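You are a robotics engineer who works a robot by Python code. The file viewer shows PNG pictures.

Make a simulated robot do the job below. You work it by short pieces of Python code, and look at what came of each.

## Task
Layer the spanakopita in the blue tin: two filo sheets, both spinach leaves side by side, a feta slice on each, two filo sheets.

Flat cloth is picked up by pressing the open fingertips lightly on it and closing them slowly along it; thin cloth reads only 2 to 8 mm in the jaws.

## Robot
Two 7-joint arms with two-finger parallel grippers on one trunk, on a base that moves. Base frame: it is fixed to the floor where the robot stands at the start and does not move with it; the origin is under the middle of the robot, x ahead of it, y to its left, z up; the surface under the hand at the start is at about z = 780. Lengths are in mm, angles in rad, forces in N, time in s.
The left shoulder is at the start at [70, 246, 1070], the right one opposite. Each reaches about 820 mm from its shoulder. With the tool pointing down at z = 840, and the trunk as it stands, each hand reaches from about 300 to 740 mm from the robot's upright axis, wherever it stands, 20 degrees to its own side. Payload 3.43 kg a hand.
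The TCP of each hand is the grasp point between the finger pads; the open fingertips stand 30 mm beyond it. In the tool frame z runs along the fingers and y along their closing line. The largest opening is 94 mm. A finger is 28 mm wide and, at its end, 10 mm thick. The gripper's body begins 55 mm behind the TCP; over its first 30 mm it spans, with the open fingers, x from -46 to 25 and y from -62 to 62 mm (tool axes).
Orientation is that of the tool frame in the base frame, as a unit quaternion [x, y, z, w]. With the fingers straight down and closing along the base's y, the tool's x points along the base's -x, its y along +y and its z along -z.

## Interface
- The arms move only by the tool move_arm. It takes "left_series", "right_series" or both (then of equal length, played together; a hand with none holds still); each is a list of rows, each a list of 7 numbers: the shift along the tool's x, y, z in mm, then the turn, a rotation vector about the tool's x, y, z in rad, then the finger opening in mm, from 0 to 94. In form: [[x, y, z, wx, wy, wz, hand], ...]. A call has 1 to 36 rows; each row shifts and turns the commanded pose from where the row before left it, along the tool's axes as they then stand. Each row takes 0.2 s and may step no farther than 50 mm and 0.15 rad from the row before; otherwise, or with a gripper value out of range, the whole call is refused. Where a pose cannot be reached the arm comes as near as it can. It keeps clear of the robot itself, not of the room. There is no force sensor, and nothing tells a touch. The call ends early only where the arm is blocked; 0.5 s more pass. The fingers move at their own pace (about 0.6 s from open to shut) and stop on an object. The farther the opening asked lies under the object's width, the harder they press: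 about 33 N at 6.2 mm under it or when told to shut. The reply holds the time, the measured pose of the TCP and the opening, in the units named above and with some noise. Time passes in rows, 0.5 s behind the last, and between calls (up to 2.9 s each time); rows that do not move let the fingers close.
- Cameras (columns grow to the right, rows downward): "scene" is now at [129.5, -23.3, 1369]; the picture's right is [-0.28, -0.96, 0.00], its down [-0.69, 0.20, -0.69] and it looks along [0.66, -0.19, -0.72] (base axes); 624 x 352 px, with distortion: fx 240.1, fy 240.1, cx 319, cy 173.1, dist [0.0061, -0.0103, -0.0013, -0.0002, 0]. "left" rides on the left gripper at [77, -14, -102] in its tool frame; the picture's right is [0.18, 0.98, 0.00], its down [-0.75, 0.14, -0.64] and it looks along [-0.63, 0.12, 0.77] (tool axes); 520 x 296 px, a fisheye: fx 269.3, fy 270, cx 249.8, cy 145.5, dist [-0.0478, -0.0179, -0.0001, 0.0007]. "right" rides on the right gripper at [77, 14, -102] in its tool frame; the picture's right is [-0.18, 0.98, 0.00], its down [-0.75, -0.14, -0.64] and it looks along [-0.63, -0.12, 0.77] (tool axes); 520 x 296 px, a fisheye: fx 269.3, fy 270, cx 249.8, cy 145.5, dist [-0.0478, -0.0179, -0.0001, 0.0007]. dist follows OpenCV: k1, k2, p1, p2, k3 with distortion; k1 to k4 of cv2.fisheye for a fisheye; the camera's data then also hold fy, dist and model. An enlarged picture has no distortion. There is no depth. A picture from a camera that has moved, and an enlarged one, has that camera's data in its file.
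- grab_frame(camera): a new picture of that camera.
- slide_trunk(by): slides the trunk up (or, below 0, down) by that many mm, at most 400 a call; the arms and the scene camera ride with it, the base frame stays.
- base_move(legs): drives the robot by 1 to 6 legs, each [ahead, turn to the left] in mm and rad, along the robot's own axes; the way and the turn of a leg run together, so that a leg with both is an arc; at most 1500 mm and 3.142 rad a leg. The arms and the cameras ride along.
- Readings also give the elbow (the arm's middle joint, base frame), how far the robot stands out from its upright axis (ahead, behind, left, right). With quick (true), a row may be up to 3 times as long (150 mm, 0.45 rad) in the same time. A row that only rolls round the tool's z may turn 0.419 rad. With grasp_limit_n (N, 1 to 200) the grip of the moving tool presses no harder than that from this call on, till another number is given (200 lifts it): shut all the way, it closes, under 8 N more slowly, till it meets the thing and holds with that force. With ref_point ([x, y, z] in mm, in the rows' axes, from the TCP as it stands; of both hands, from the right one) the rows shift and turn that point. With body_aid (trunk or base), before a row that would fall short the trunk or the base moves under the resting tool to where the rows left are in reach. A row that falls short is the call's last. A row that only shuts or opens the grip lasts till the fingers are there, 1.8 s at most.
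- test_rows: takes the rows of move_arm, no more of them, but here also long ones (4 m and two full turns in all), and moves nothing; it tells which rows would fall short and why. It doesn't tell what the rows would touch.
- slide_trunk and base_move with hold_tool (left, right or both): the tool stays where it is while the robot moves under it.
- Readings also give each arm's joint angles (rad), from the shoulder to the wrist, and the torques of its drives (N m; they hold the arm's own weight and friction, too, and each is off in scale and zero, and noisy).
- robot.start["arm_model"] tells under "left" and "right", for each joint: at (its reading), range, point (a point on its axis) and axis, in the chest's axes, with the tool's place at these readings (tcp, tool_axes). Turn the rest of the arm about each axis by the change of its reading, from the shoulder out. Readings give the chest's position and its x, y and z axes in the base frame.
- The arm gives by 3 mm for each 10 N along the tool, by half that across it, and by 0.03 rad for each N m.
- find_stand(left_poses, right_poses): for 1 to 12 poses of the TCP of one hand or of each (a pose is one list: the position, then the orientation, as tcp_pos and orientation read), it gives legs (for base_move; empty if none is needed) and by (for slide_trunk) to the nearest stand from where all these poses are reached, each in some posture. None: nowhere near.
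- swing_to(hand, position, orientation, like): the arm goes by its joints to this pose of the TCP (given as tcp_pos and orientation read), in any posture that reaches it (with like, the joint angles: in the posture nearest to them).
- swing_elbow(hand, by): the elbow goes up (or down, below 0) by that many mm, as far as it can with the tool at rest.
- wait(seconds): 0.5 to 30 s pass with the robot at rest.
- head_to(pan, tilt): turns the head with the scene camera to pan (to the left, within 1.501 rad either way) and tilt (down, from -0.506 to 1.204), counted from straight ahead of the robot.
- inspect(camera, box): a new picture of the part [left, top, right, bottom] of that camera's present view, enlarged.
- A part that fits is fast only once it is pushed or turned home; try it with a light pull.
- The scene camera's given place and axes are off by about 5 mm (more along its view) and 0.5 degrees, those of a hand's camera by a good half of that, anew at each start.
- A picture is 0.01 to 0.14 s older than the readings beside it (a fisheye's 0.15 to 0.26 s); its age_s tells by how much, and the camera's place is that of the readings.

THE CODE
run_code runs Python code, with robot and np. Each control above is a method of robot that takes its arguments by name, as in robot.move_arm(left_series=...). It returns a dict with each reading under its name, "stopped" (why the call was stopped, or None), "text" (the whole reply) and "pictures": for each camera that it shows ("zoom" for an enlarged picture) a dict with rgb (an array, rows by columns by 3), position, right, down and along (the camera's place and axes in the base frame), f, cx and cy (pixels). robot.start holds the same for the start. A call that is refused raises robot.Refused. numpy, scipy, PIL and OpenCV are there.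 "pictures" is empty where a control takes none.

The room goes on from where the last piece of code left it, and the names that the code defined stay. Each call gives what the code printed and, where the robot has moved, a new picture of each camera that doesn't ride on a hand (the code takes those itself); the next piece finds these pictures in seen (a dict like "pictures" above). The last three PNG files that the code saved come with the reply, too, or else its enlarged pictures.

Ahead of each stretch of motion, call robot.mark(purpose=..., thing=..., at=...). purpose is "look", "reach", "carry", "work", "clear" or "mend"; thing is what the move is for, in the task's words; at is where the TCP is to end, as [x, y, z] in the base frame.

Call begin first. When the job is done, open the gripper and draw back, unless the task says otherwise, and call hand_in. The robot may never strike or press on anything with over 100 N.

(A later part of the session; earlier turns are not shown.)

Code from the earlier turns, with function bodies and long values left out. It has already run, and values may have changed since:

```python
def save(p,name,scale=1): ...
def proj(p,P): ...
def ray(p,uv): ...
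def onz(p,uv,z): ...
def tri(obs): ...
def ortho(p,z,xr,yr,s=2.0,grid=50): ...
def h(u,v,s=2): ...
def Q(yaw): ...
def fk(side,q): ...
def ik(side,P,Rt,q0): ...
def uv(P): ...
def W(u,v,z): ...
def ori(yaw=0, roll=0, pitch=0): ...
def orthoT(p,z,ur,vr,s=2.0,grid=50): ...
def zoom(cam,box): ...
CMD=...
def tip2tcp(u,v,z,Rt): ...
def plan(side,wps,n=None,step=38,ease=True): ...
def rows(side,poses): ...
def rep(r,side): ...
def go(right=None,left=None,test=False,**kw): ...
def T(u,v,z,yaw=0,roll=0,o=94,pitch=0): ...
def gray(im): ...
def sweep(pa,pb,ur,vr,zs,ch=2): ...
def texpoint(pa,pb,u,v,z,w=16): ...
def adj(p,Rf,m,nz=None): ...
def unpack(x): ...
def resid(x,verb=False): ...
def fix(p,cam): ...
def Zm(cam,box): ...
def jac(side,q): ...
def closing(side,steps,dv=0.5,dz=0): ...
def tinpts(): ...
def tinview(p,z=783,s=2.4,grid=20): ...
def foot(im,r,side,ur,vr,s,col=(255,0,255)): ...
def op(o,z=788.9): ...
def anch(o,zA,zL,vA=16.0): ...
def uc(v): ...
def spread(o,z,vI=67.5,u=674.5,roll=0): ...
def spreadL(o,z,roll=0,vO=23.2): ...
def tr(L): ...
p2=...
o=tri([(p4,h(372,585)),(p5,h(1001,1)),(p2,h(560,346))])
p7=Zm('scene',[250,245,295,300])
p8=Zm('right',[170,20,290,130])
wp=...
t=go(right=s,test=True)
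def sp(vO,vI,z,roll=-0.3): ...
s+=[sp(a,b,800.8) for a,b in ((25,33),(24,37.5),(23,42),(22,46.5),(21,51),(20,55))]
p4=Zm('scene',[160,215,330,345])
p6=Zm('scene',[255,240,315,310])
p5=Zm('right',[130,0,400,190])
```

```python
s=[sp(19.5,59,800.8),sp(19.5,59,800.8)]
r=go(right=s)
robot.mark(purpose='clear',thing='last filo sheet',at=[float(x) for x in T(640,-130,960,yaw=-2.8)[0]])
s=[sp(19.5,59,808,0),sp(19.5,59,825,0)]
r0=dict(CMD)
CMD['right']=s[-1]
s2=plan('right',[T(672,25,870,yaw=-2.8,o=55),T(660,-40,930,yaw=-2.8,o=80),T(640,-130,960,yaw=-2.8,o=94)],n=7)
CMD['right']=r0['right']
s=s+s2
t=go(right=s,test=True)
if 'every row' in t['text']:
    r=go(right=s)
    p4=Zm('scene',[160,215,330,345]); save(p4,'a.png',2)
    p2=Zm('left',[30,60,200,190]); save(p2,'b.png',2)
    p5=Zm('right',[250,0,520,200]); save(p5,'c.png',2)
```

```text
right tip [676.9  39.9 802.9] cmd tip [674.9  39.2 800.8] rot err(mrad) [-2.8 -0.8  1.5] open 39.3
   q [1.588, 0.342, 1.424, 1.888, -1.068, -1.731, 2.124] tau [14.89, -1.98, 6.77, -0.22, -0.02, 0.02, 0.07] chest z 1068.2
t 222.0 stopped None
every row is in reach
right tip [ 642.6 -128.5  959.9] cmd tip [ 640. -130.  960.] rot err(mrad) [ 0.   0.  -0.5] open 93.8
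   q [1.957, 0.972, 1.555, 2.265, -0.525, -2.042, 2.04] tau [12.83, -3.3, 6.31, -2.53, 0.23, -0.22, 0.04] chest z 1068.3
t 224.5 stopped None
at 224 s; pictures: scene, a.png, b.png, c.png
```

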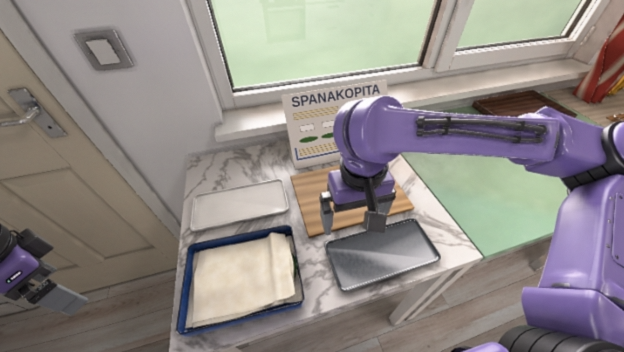

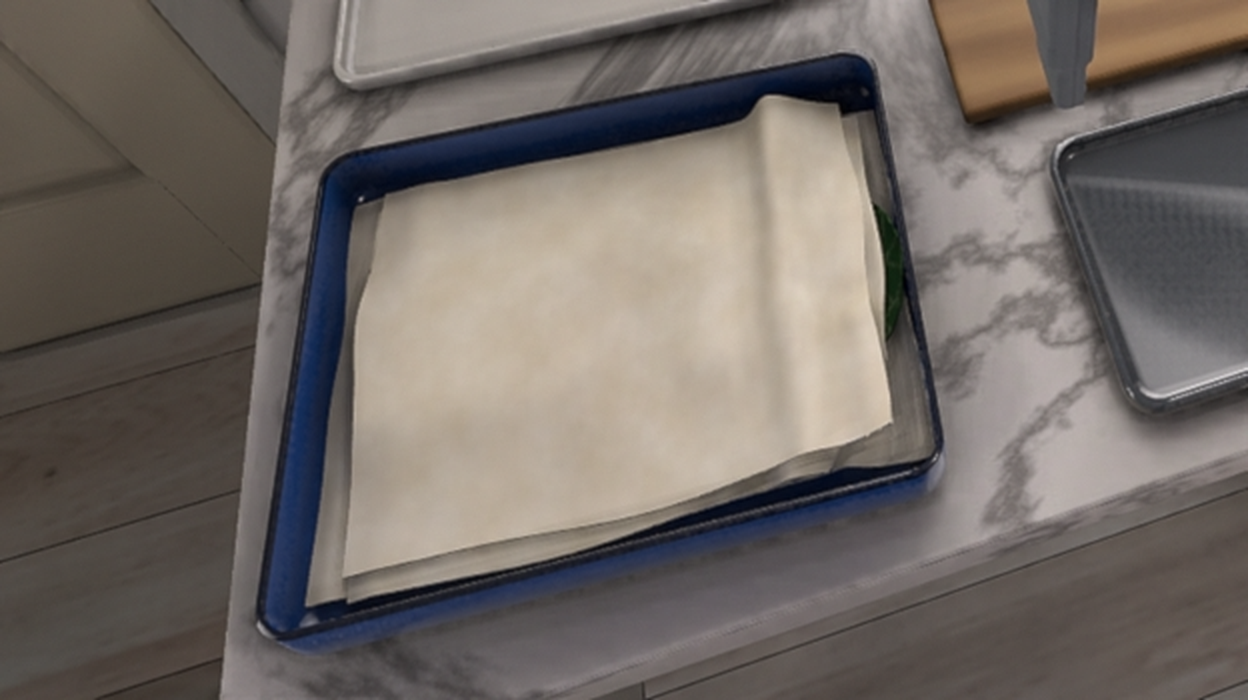

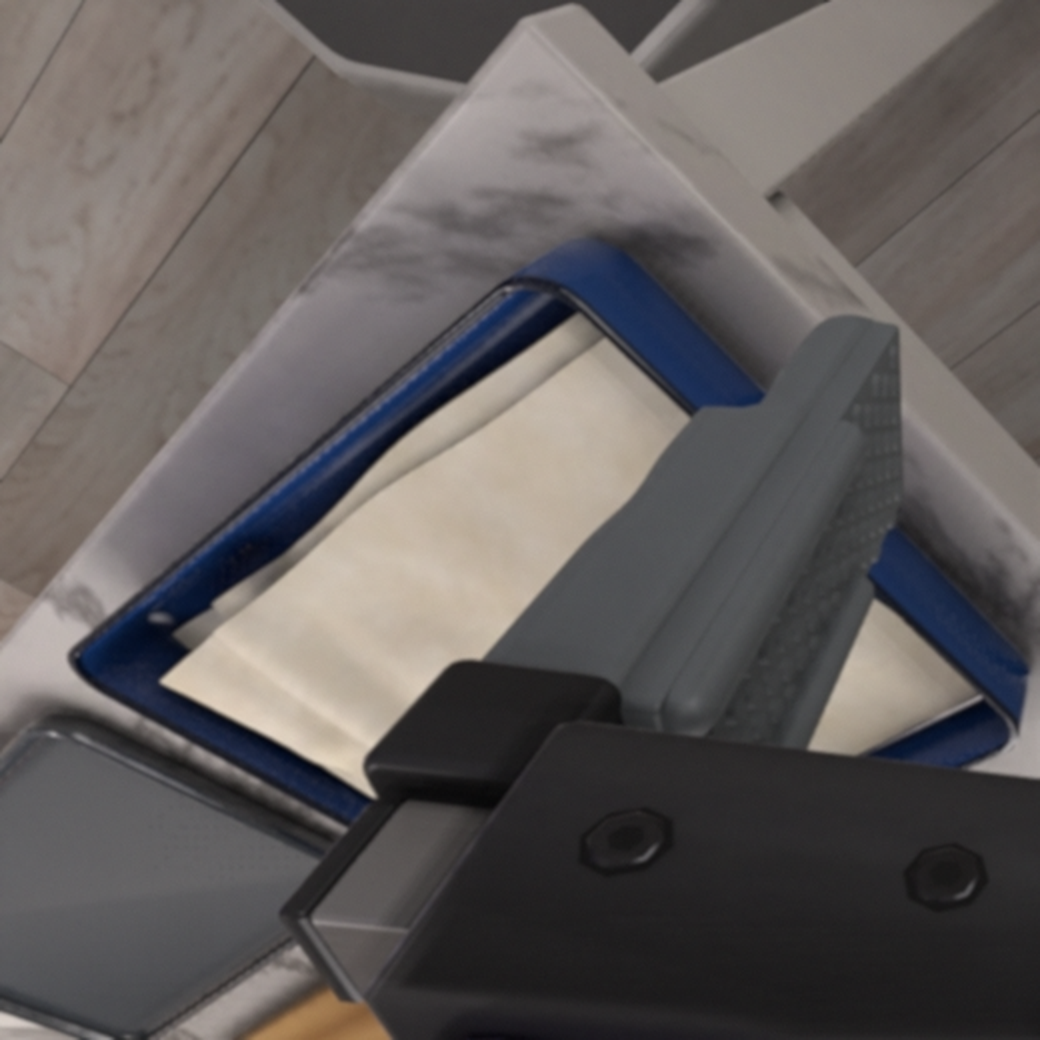

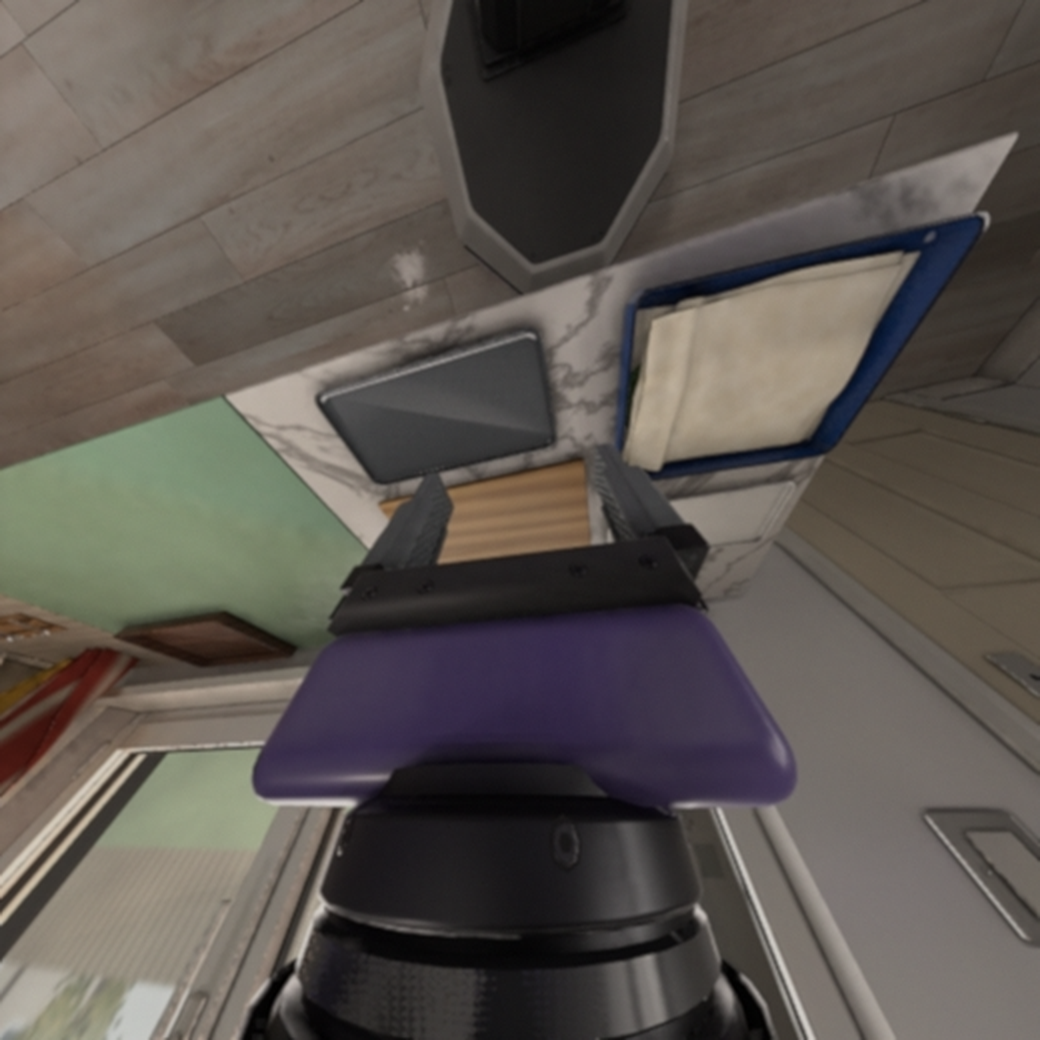

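```python
pz=Zm('right',[330,40,500,150]); save(pz,'c.png',2)
pf=Zm('right',[230,10,300,80]); save(pf,'b.png',2)
ps=Zm('scene',[170,100,490,350]); save(ps,'a.png',2)
for name,L in (('far ridge',[(p4,h(770,96)),(p5,h(657,471))]),('near-right',[(p4,h(891,422)),(p5,h(653,320))]),('near-left',[(p4,h(343,578)),(p5,h(901,264))]),('far-right',[(p4,h(838,104)),(p5,h(624,458))])):
    o=tri(L); print(name,np.round(uv(o[0]),1),np.round(o[1],1).tolist())
```

```text
far ridge [764.6  35.1 799. ] [[-0.1, -1.3], [0.0, -0.5]]
near-right [598.3  10.2 802. ] [[-0.0, -0.0], [-0.0, -0.0]]
near-left [610.4 230.5 779.6] [[-0.0, 0.0], [0.0, 0.0]]
far-right [762.6   3.6 765.1] [[1.4, 5.6], [0.3, 2.0]]
at 224 s; pictures: c.png, b.png, a.png
```

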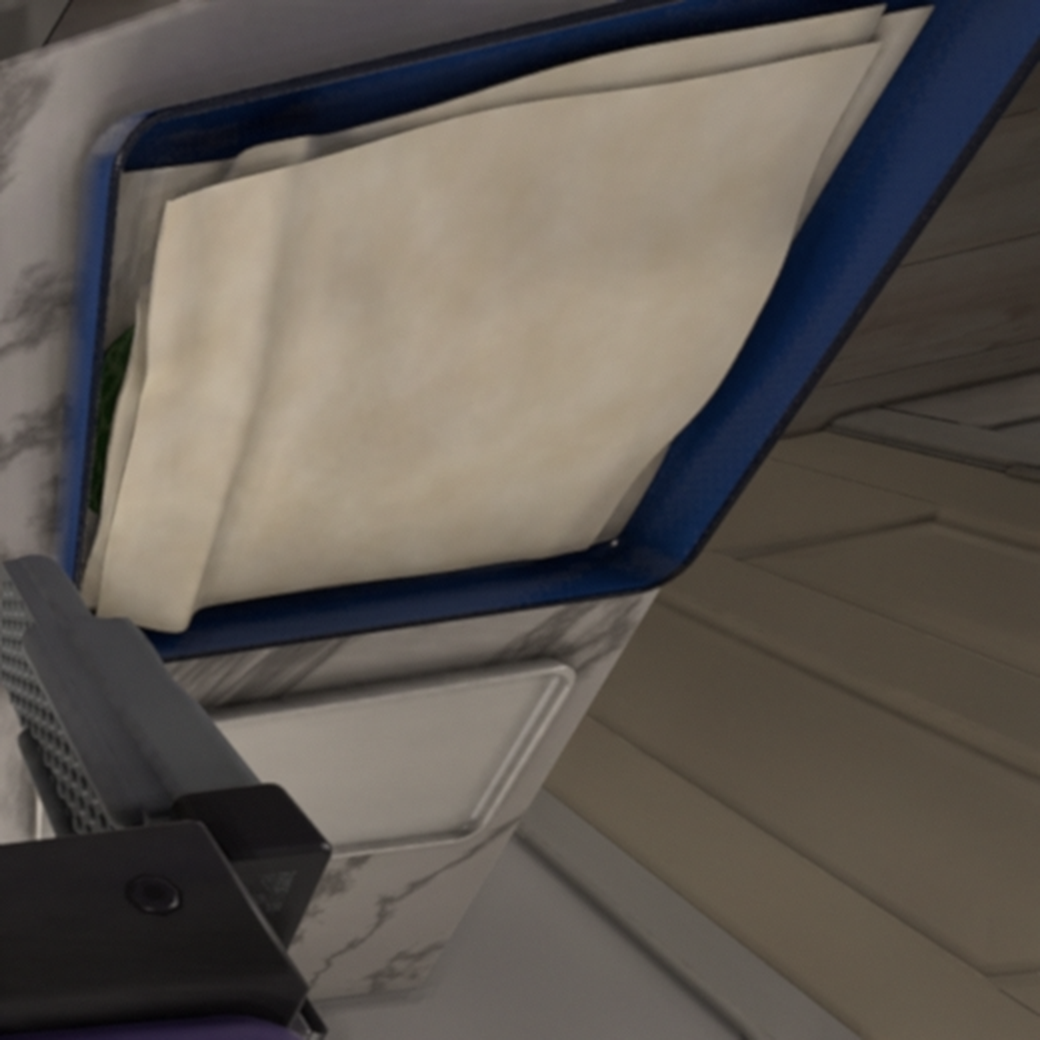

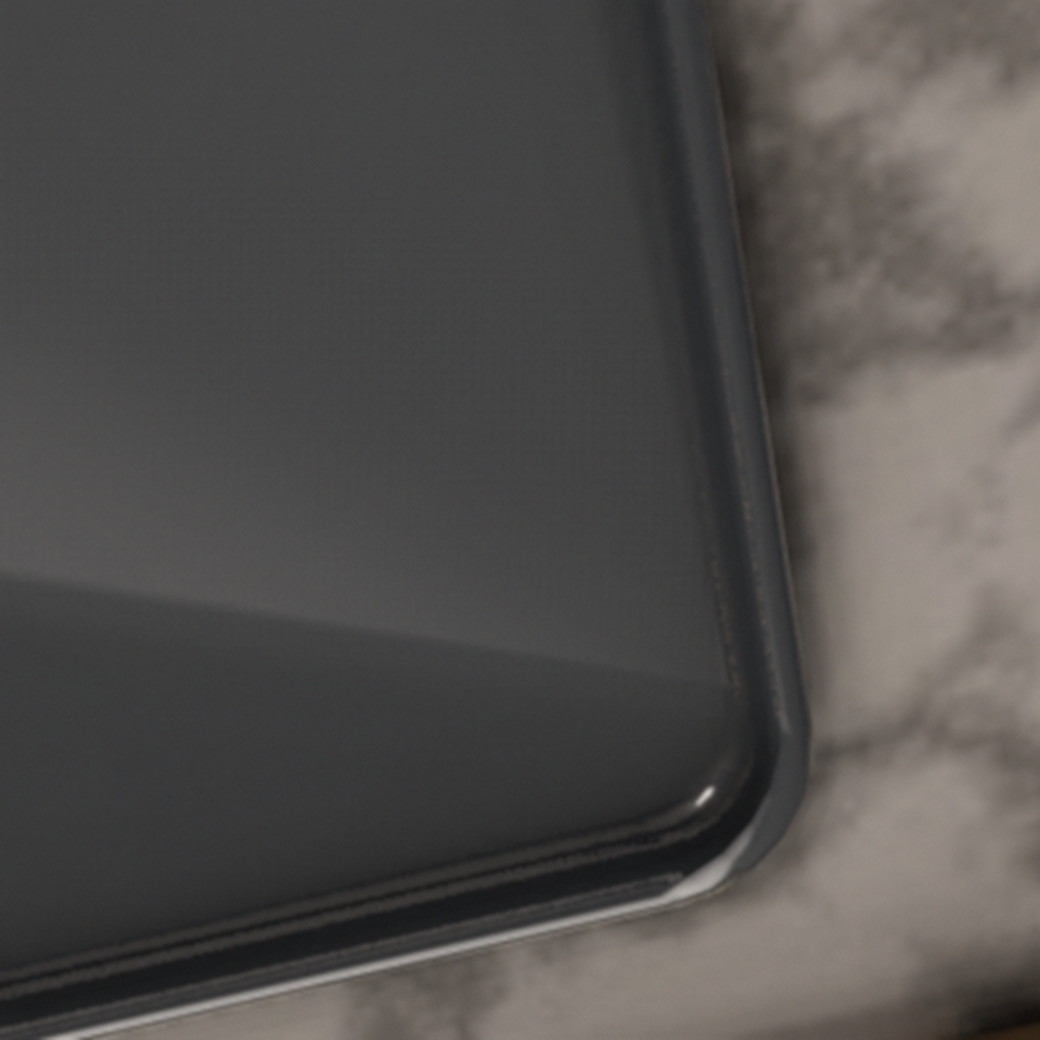

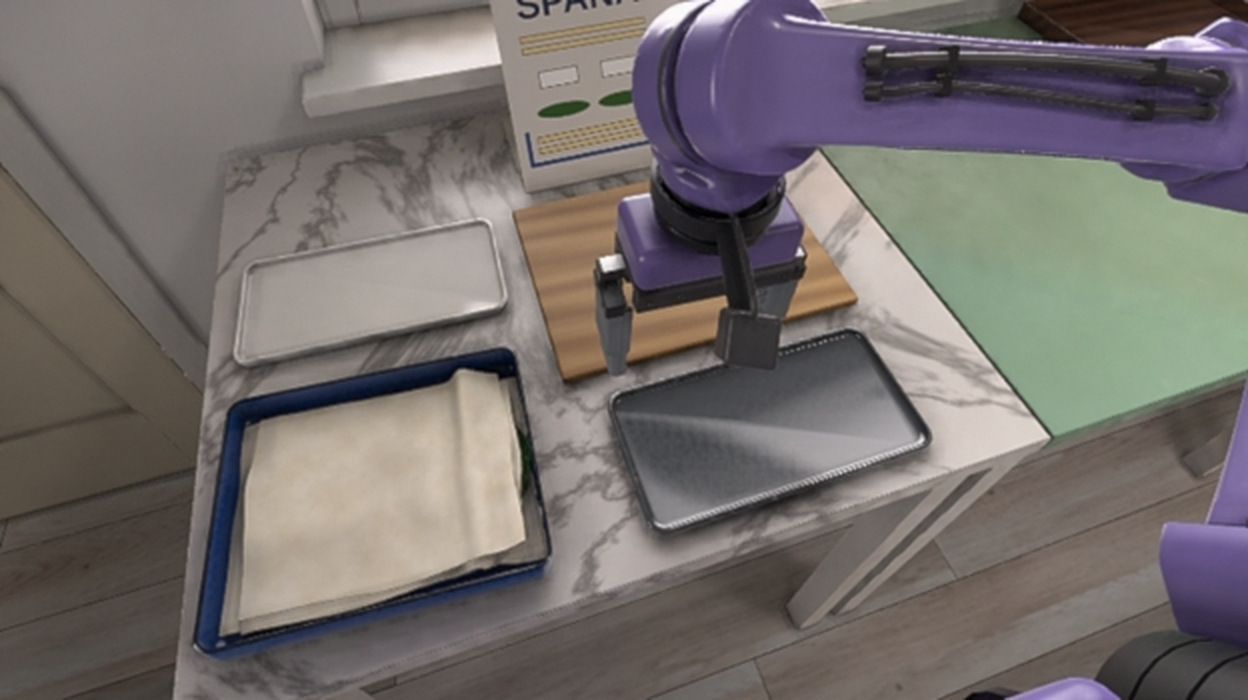

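```python
d=onz(p5,h(410,272),0)[0]; print(np.round(uv(d),0))
g=robot.grab_frame(camera='right')['pictures']['right']; save(g,'b.png',2)
sc=robot.grab_frame(camera='scene')['pictures']['scene']
def pj(p,P):
    q=np.array(P)-np.array(p['position']); z=q@np.array(p['along'])
    return np.array([p['cx']+p['f']*(q@np.array(p['right']))/z,p['cy']+p['f']*(q@np.array(p['down']))/z])
print(pj(sc,d))
pf=Zm('right',[150,0,260,50]); save(pf,'c.png',2)
```

```text
[ 387. -425.    0.]
[414.3 372.6]
at 224 s; pictures: b.png, c.png
```

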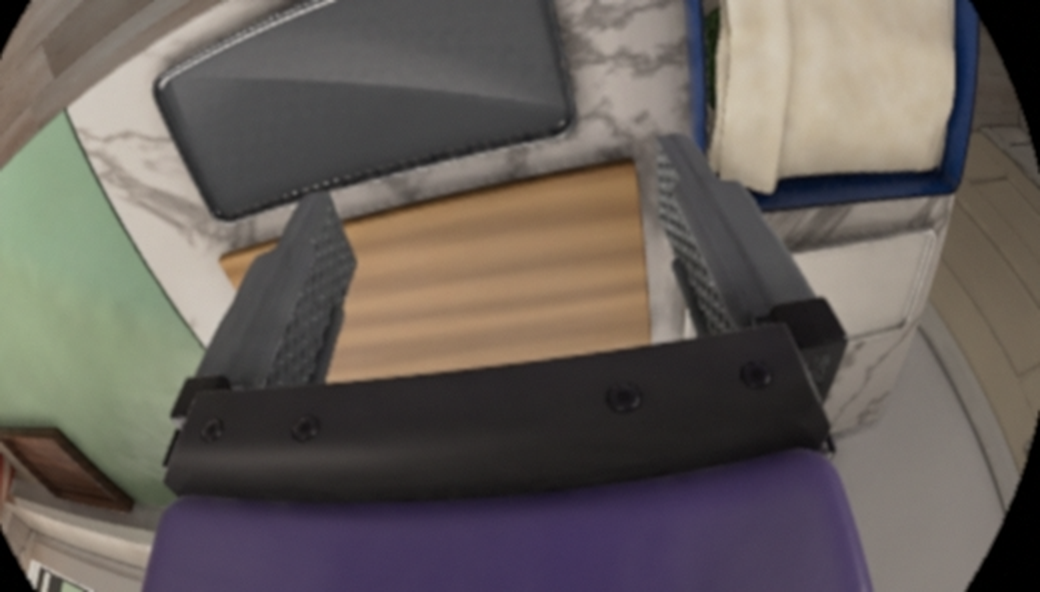

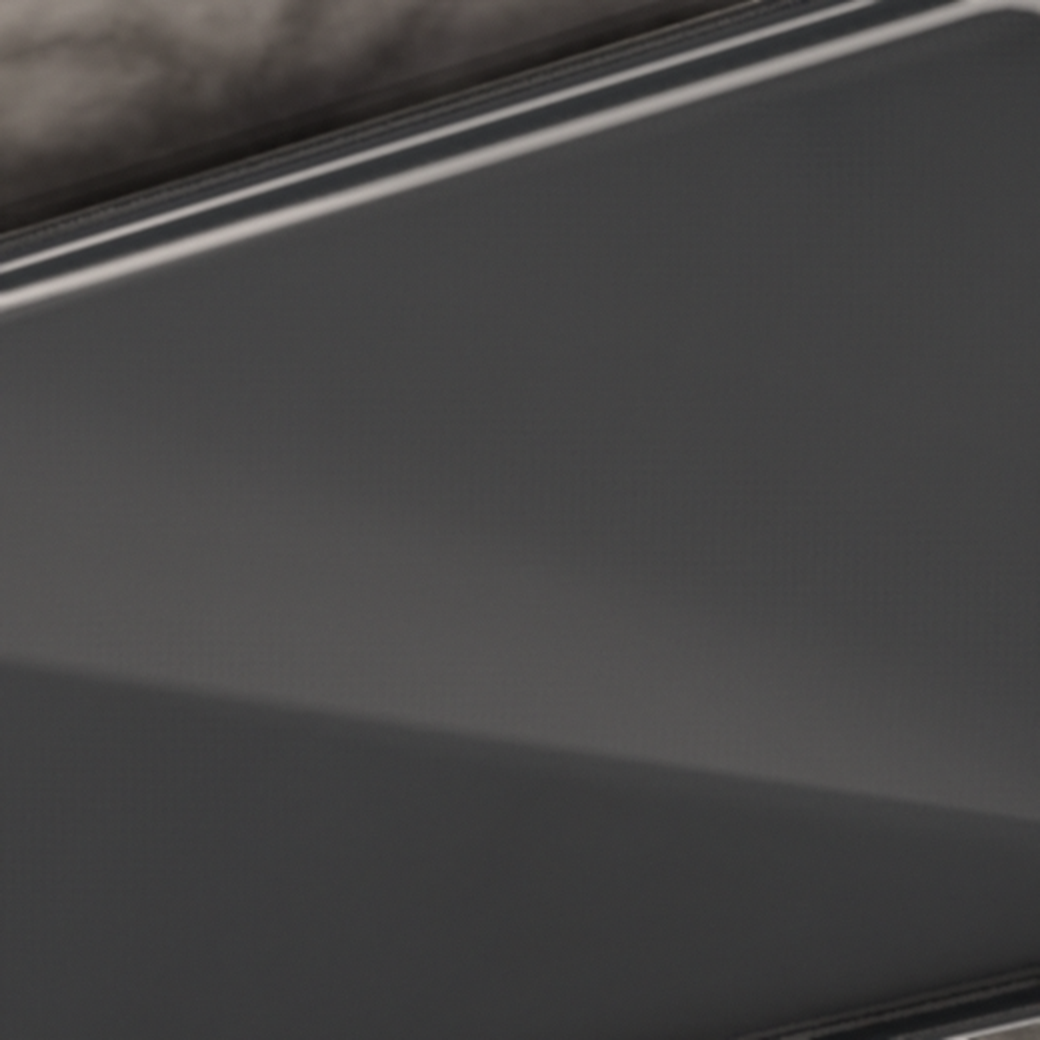

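Request:
hand_in()

```text
Handed in.
```

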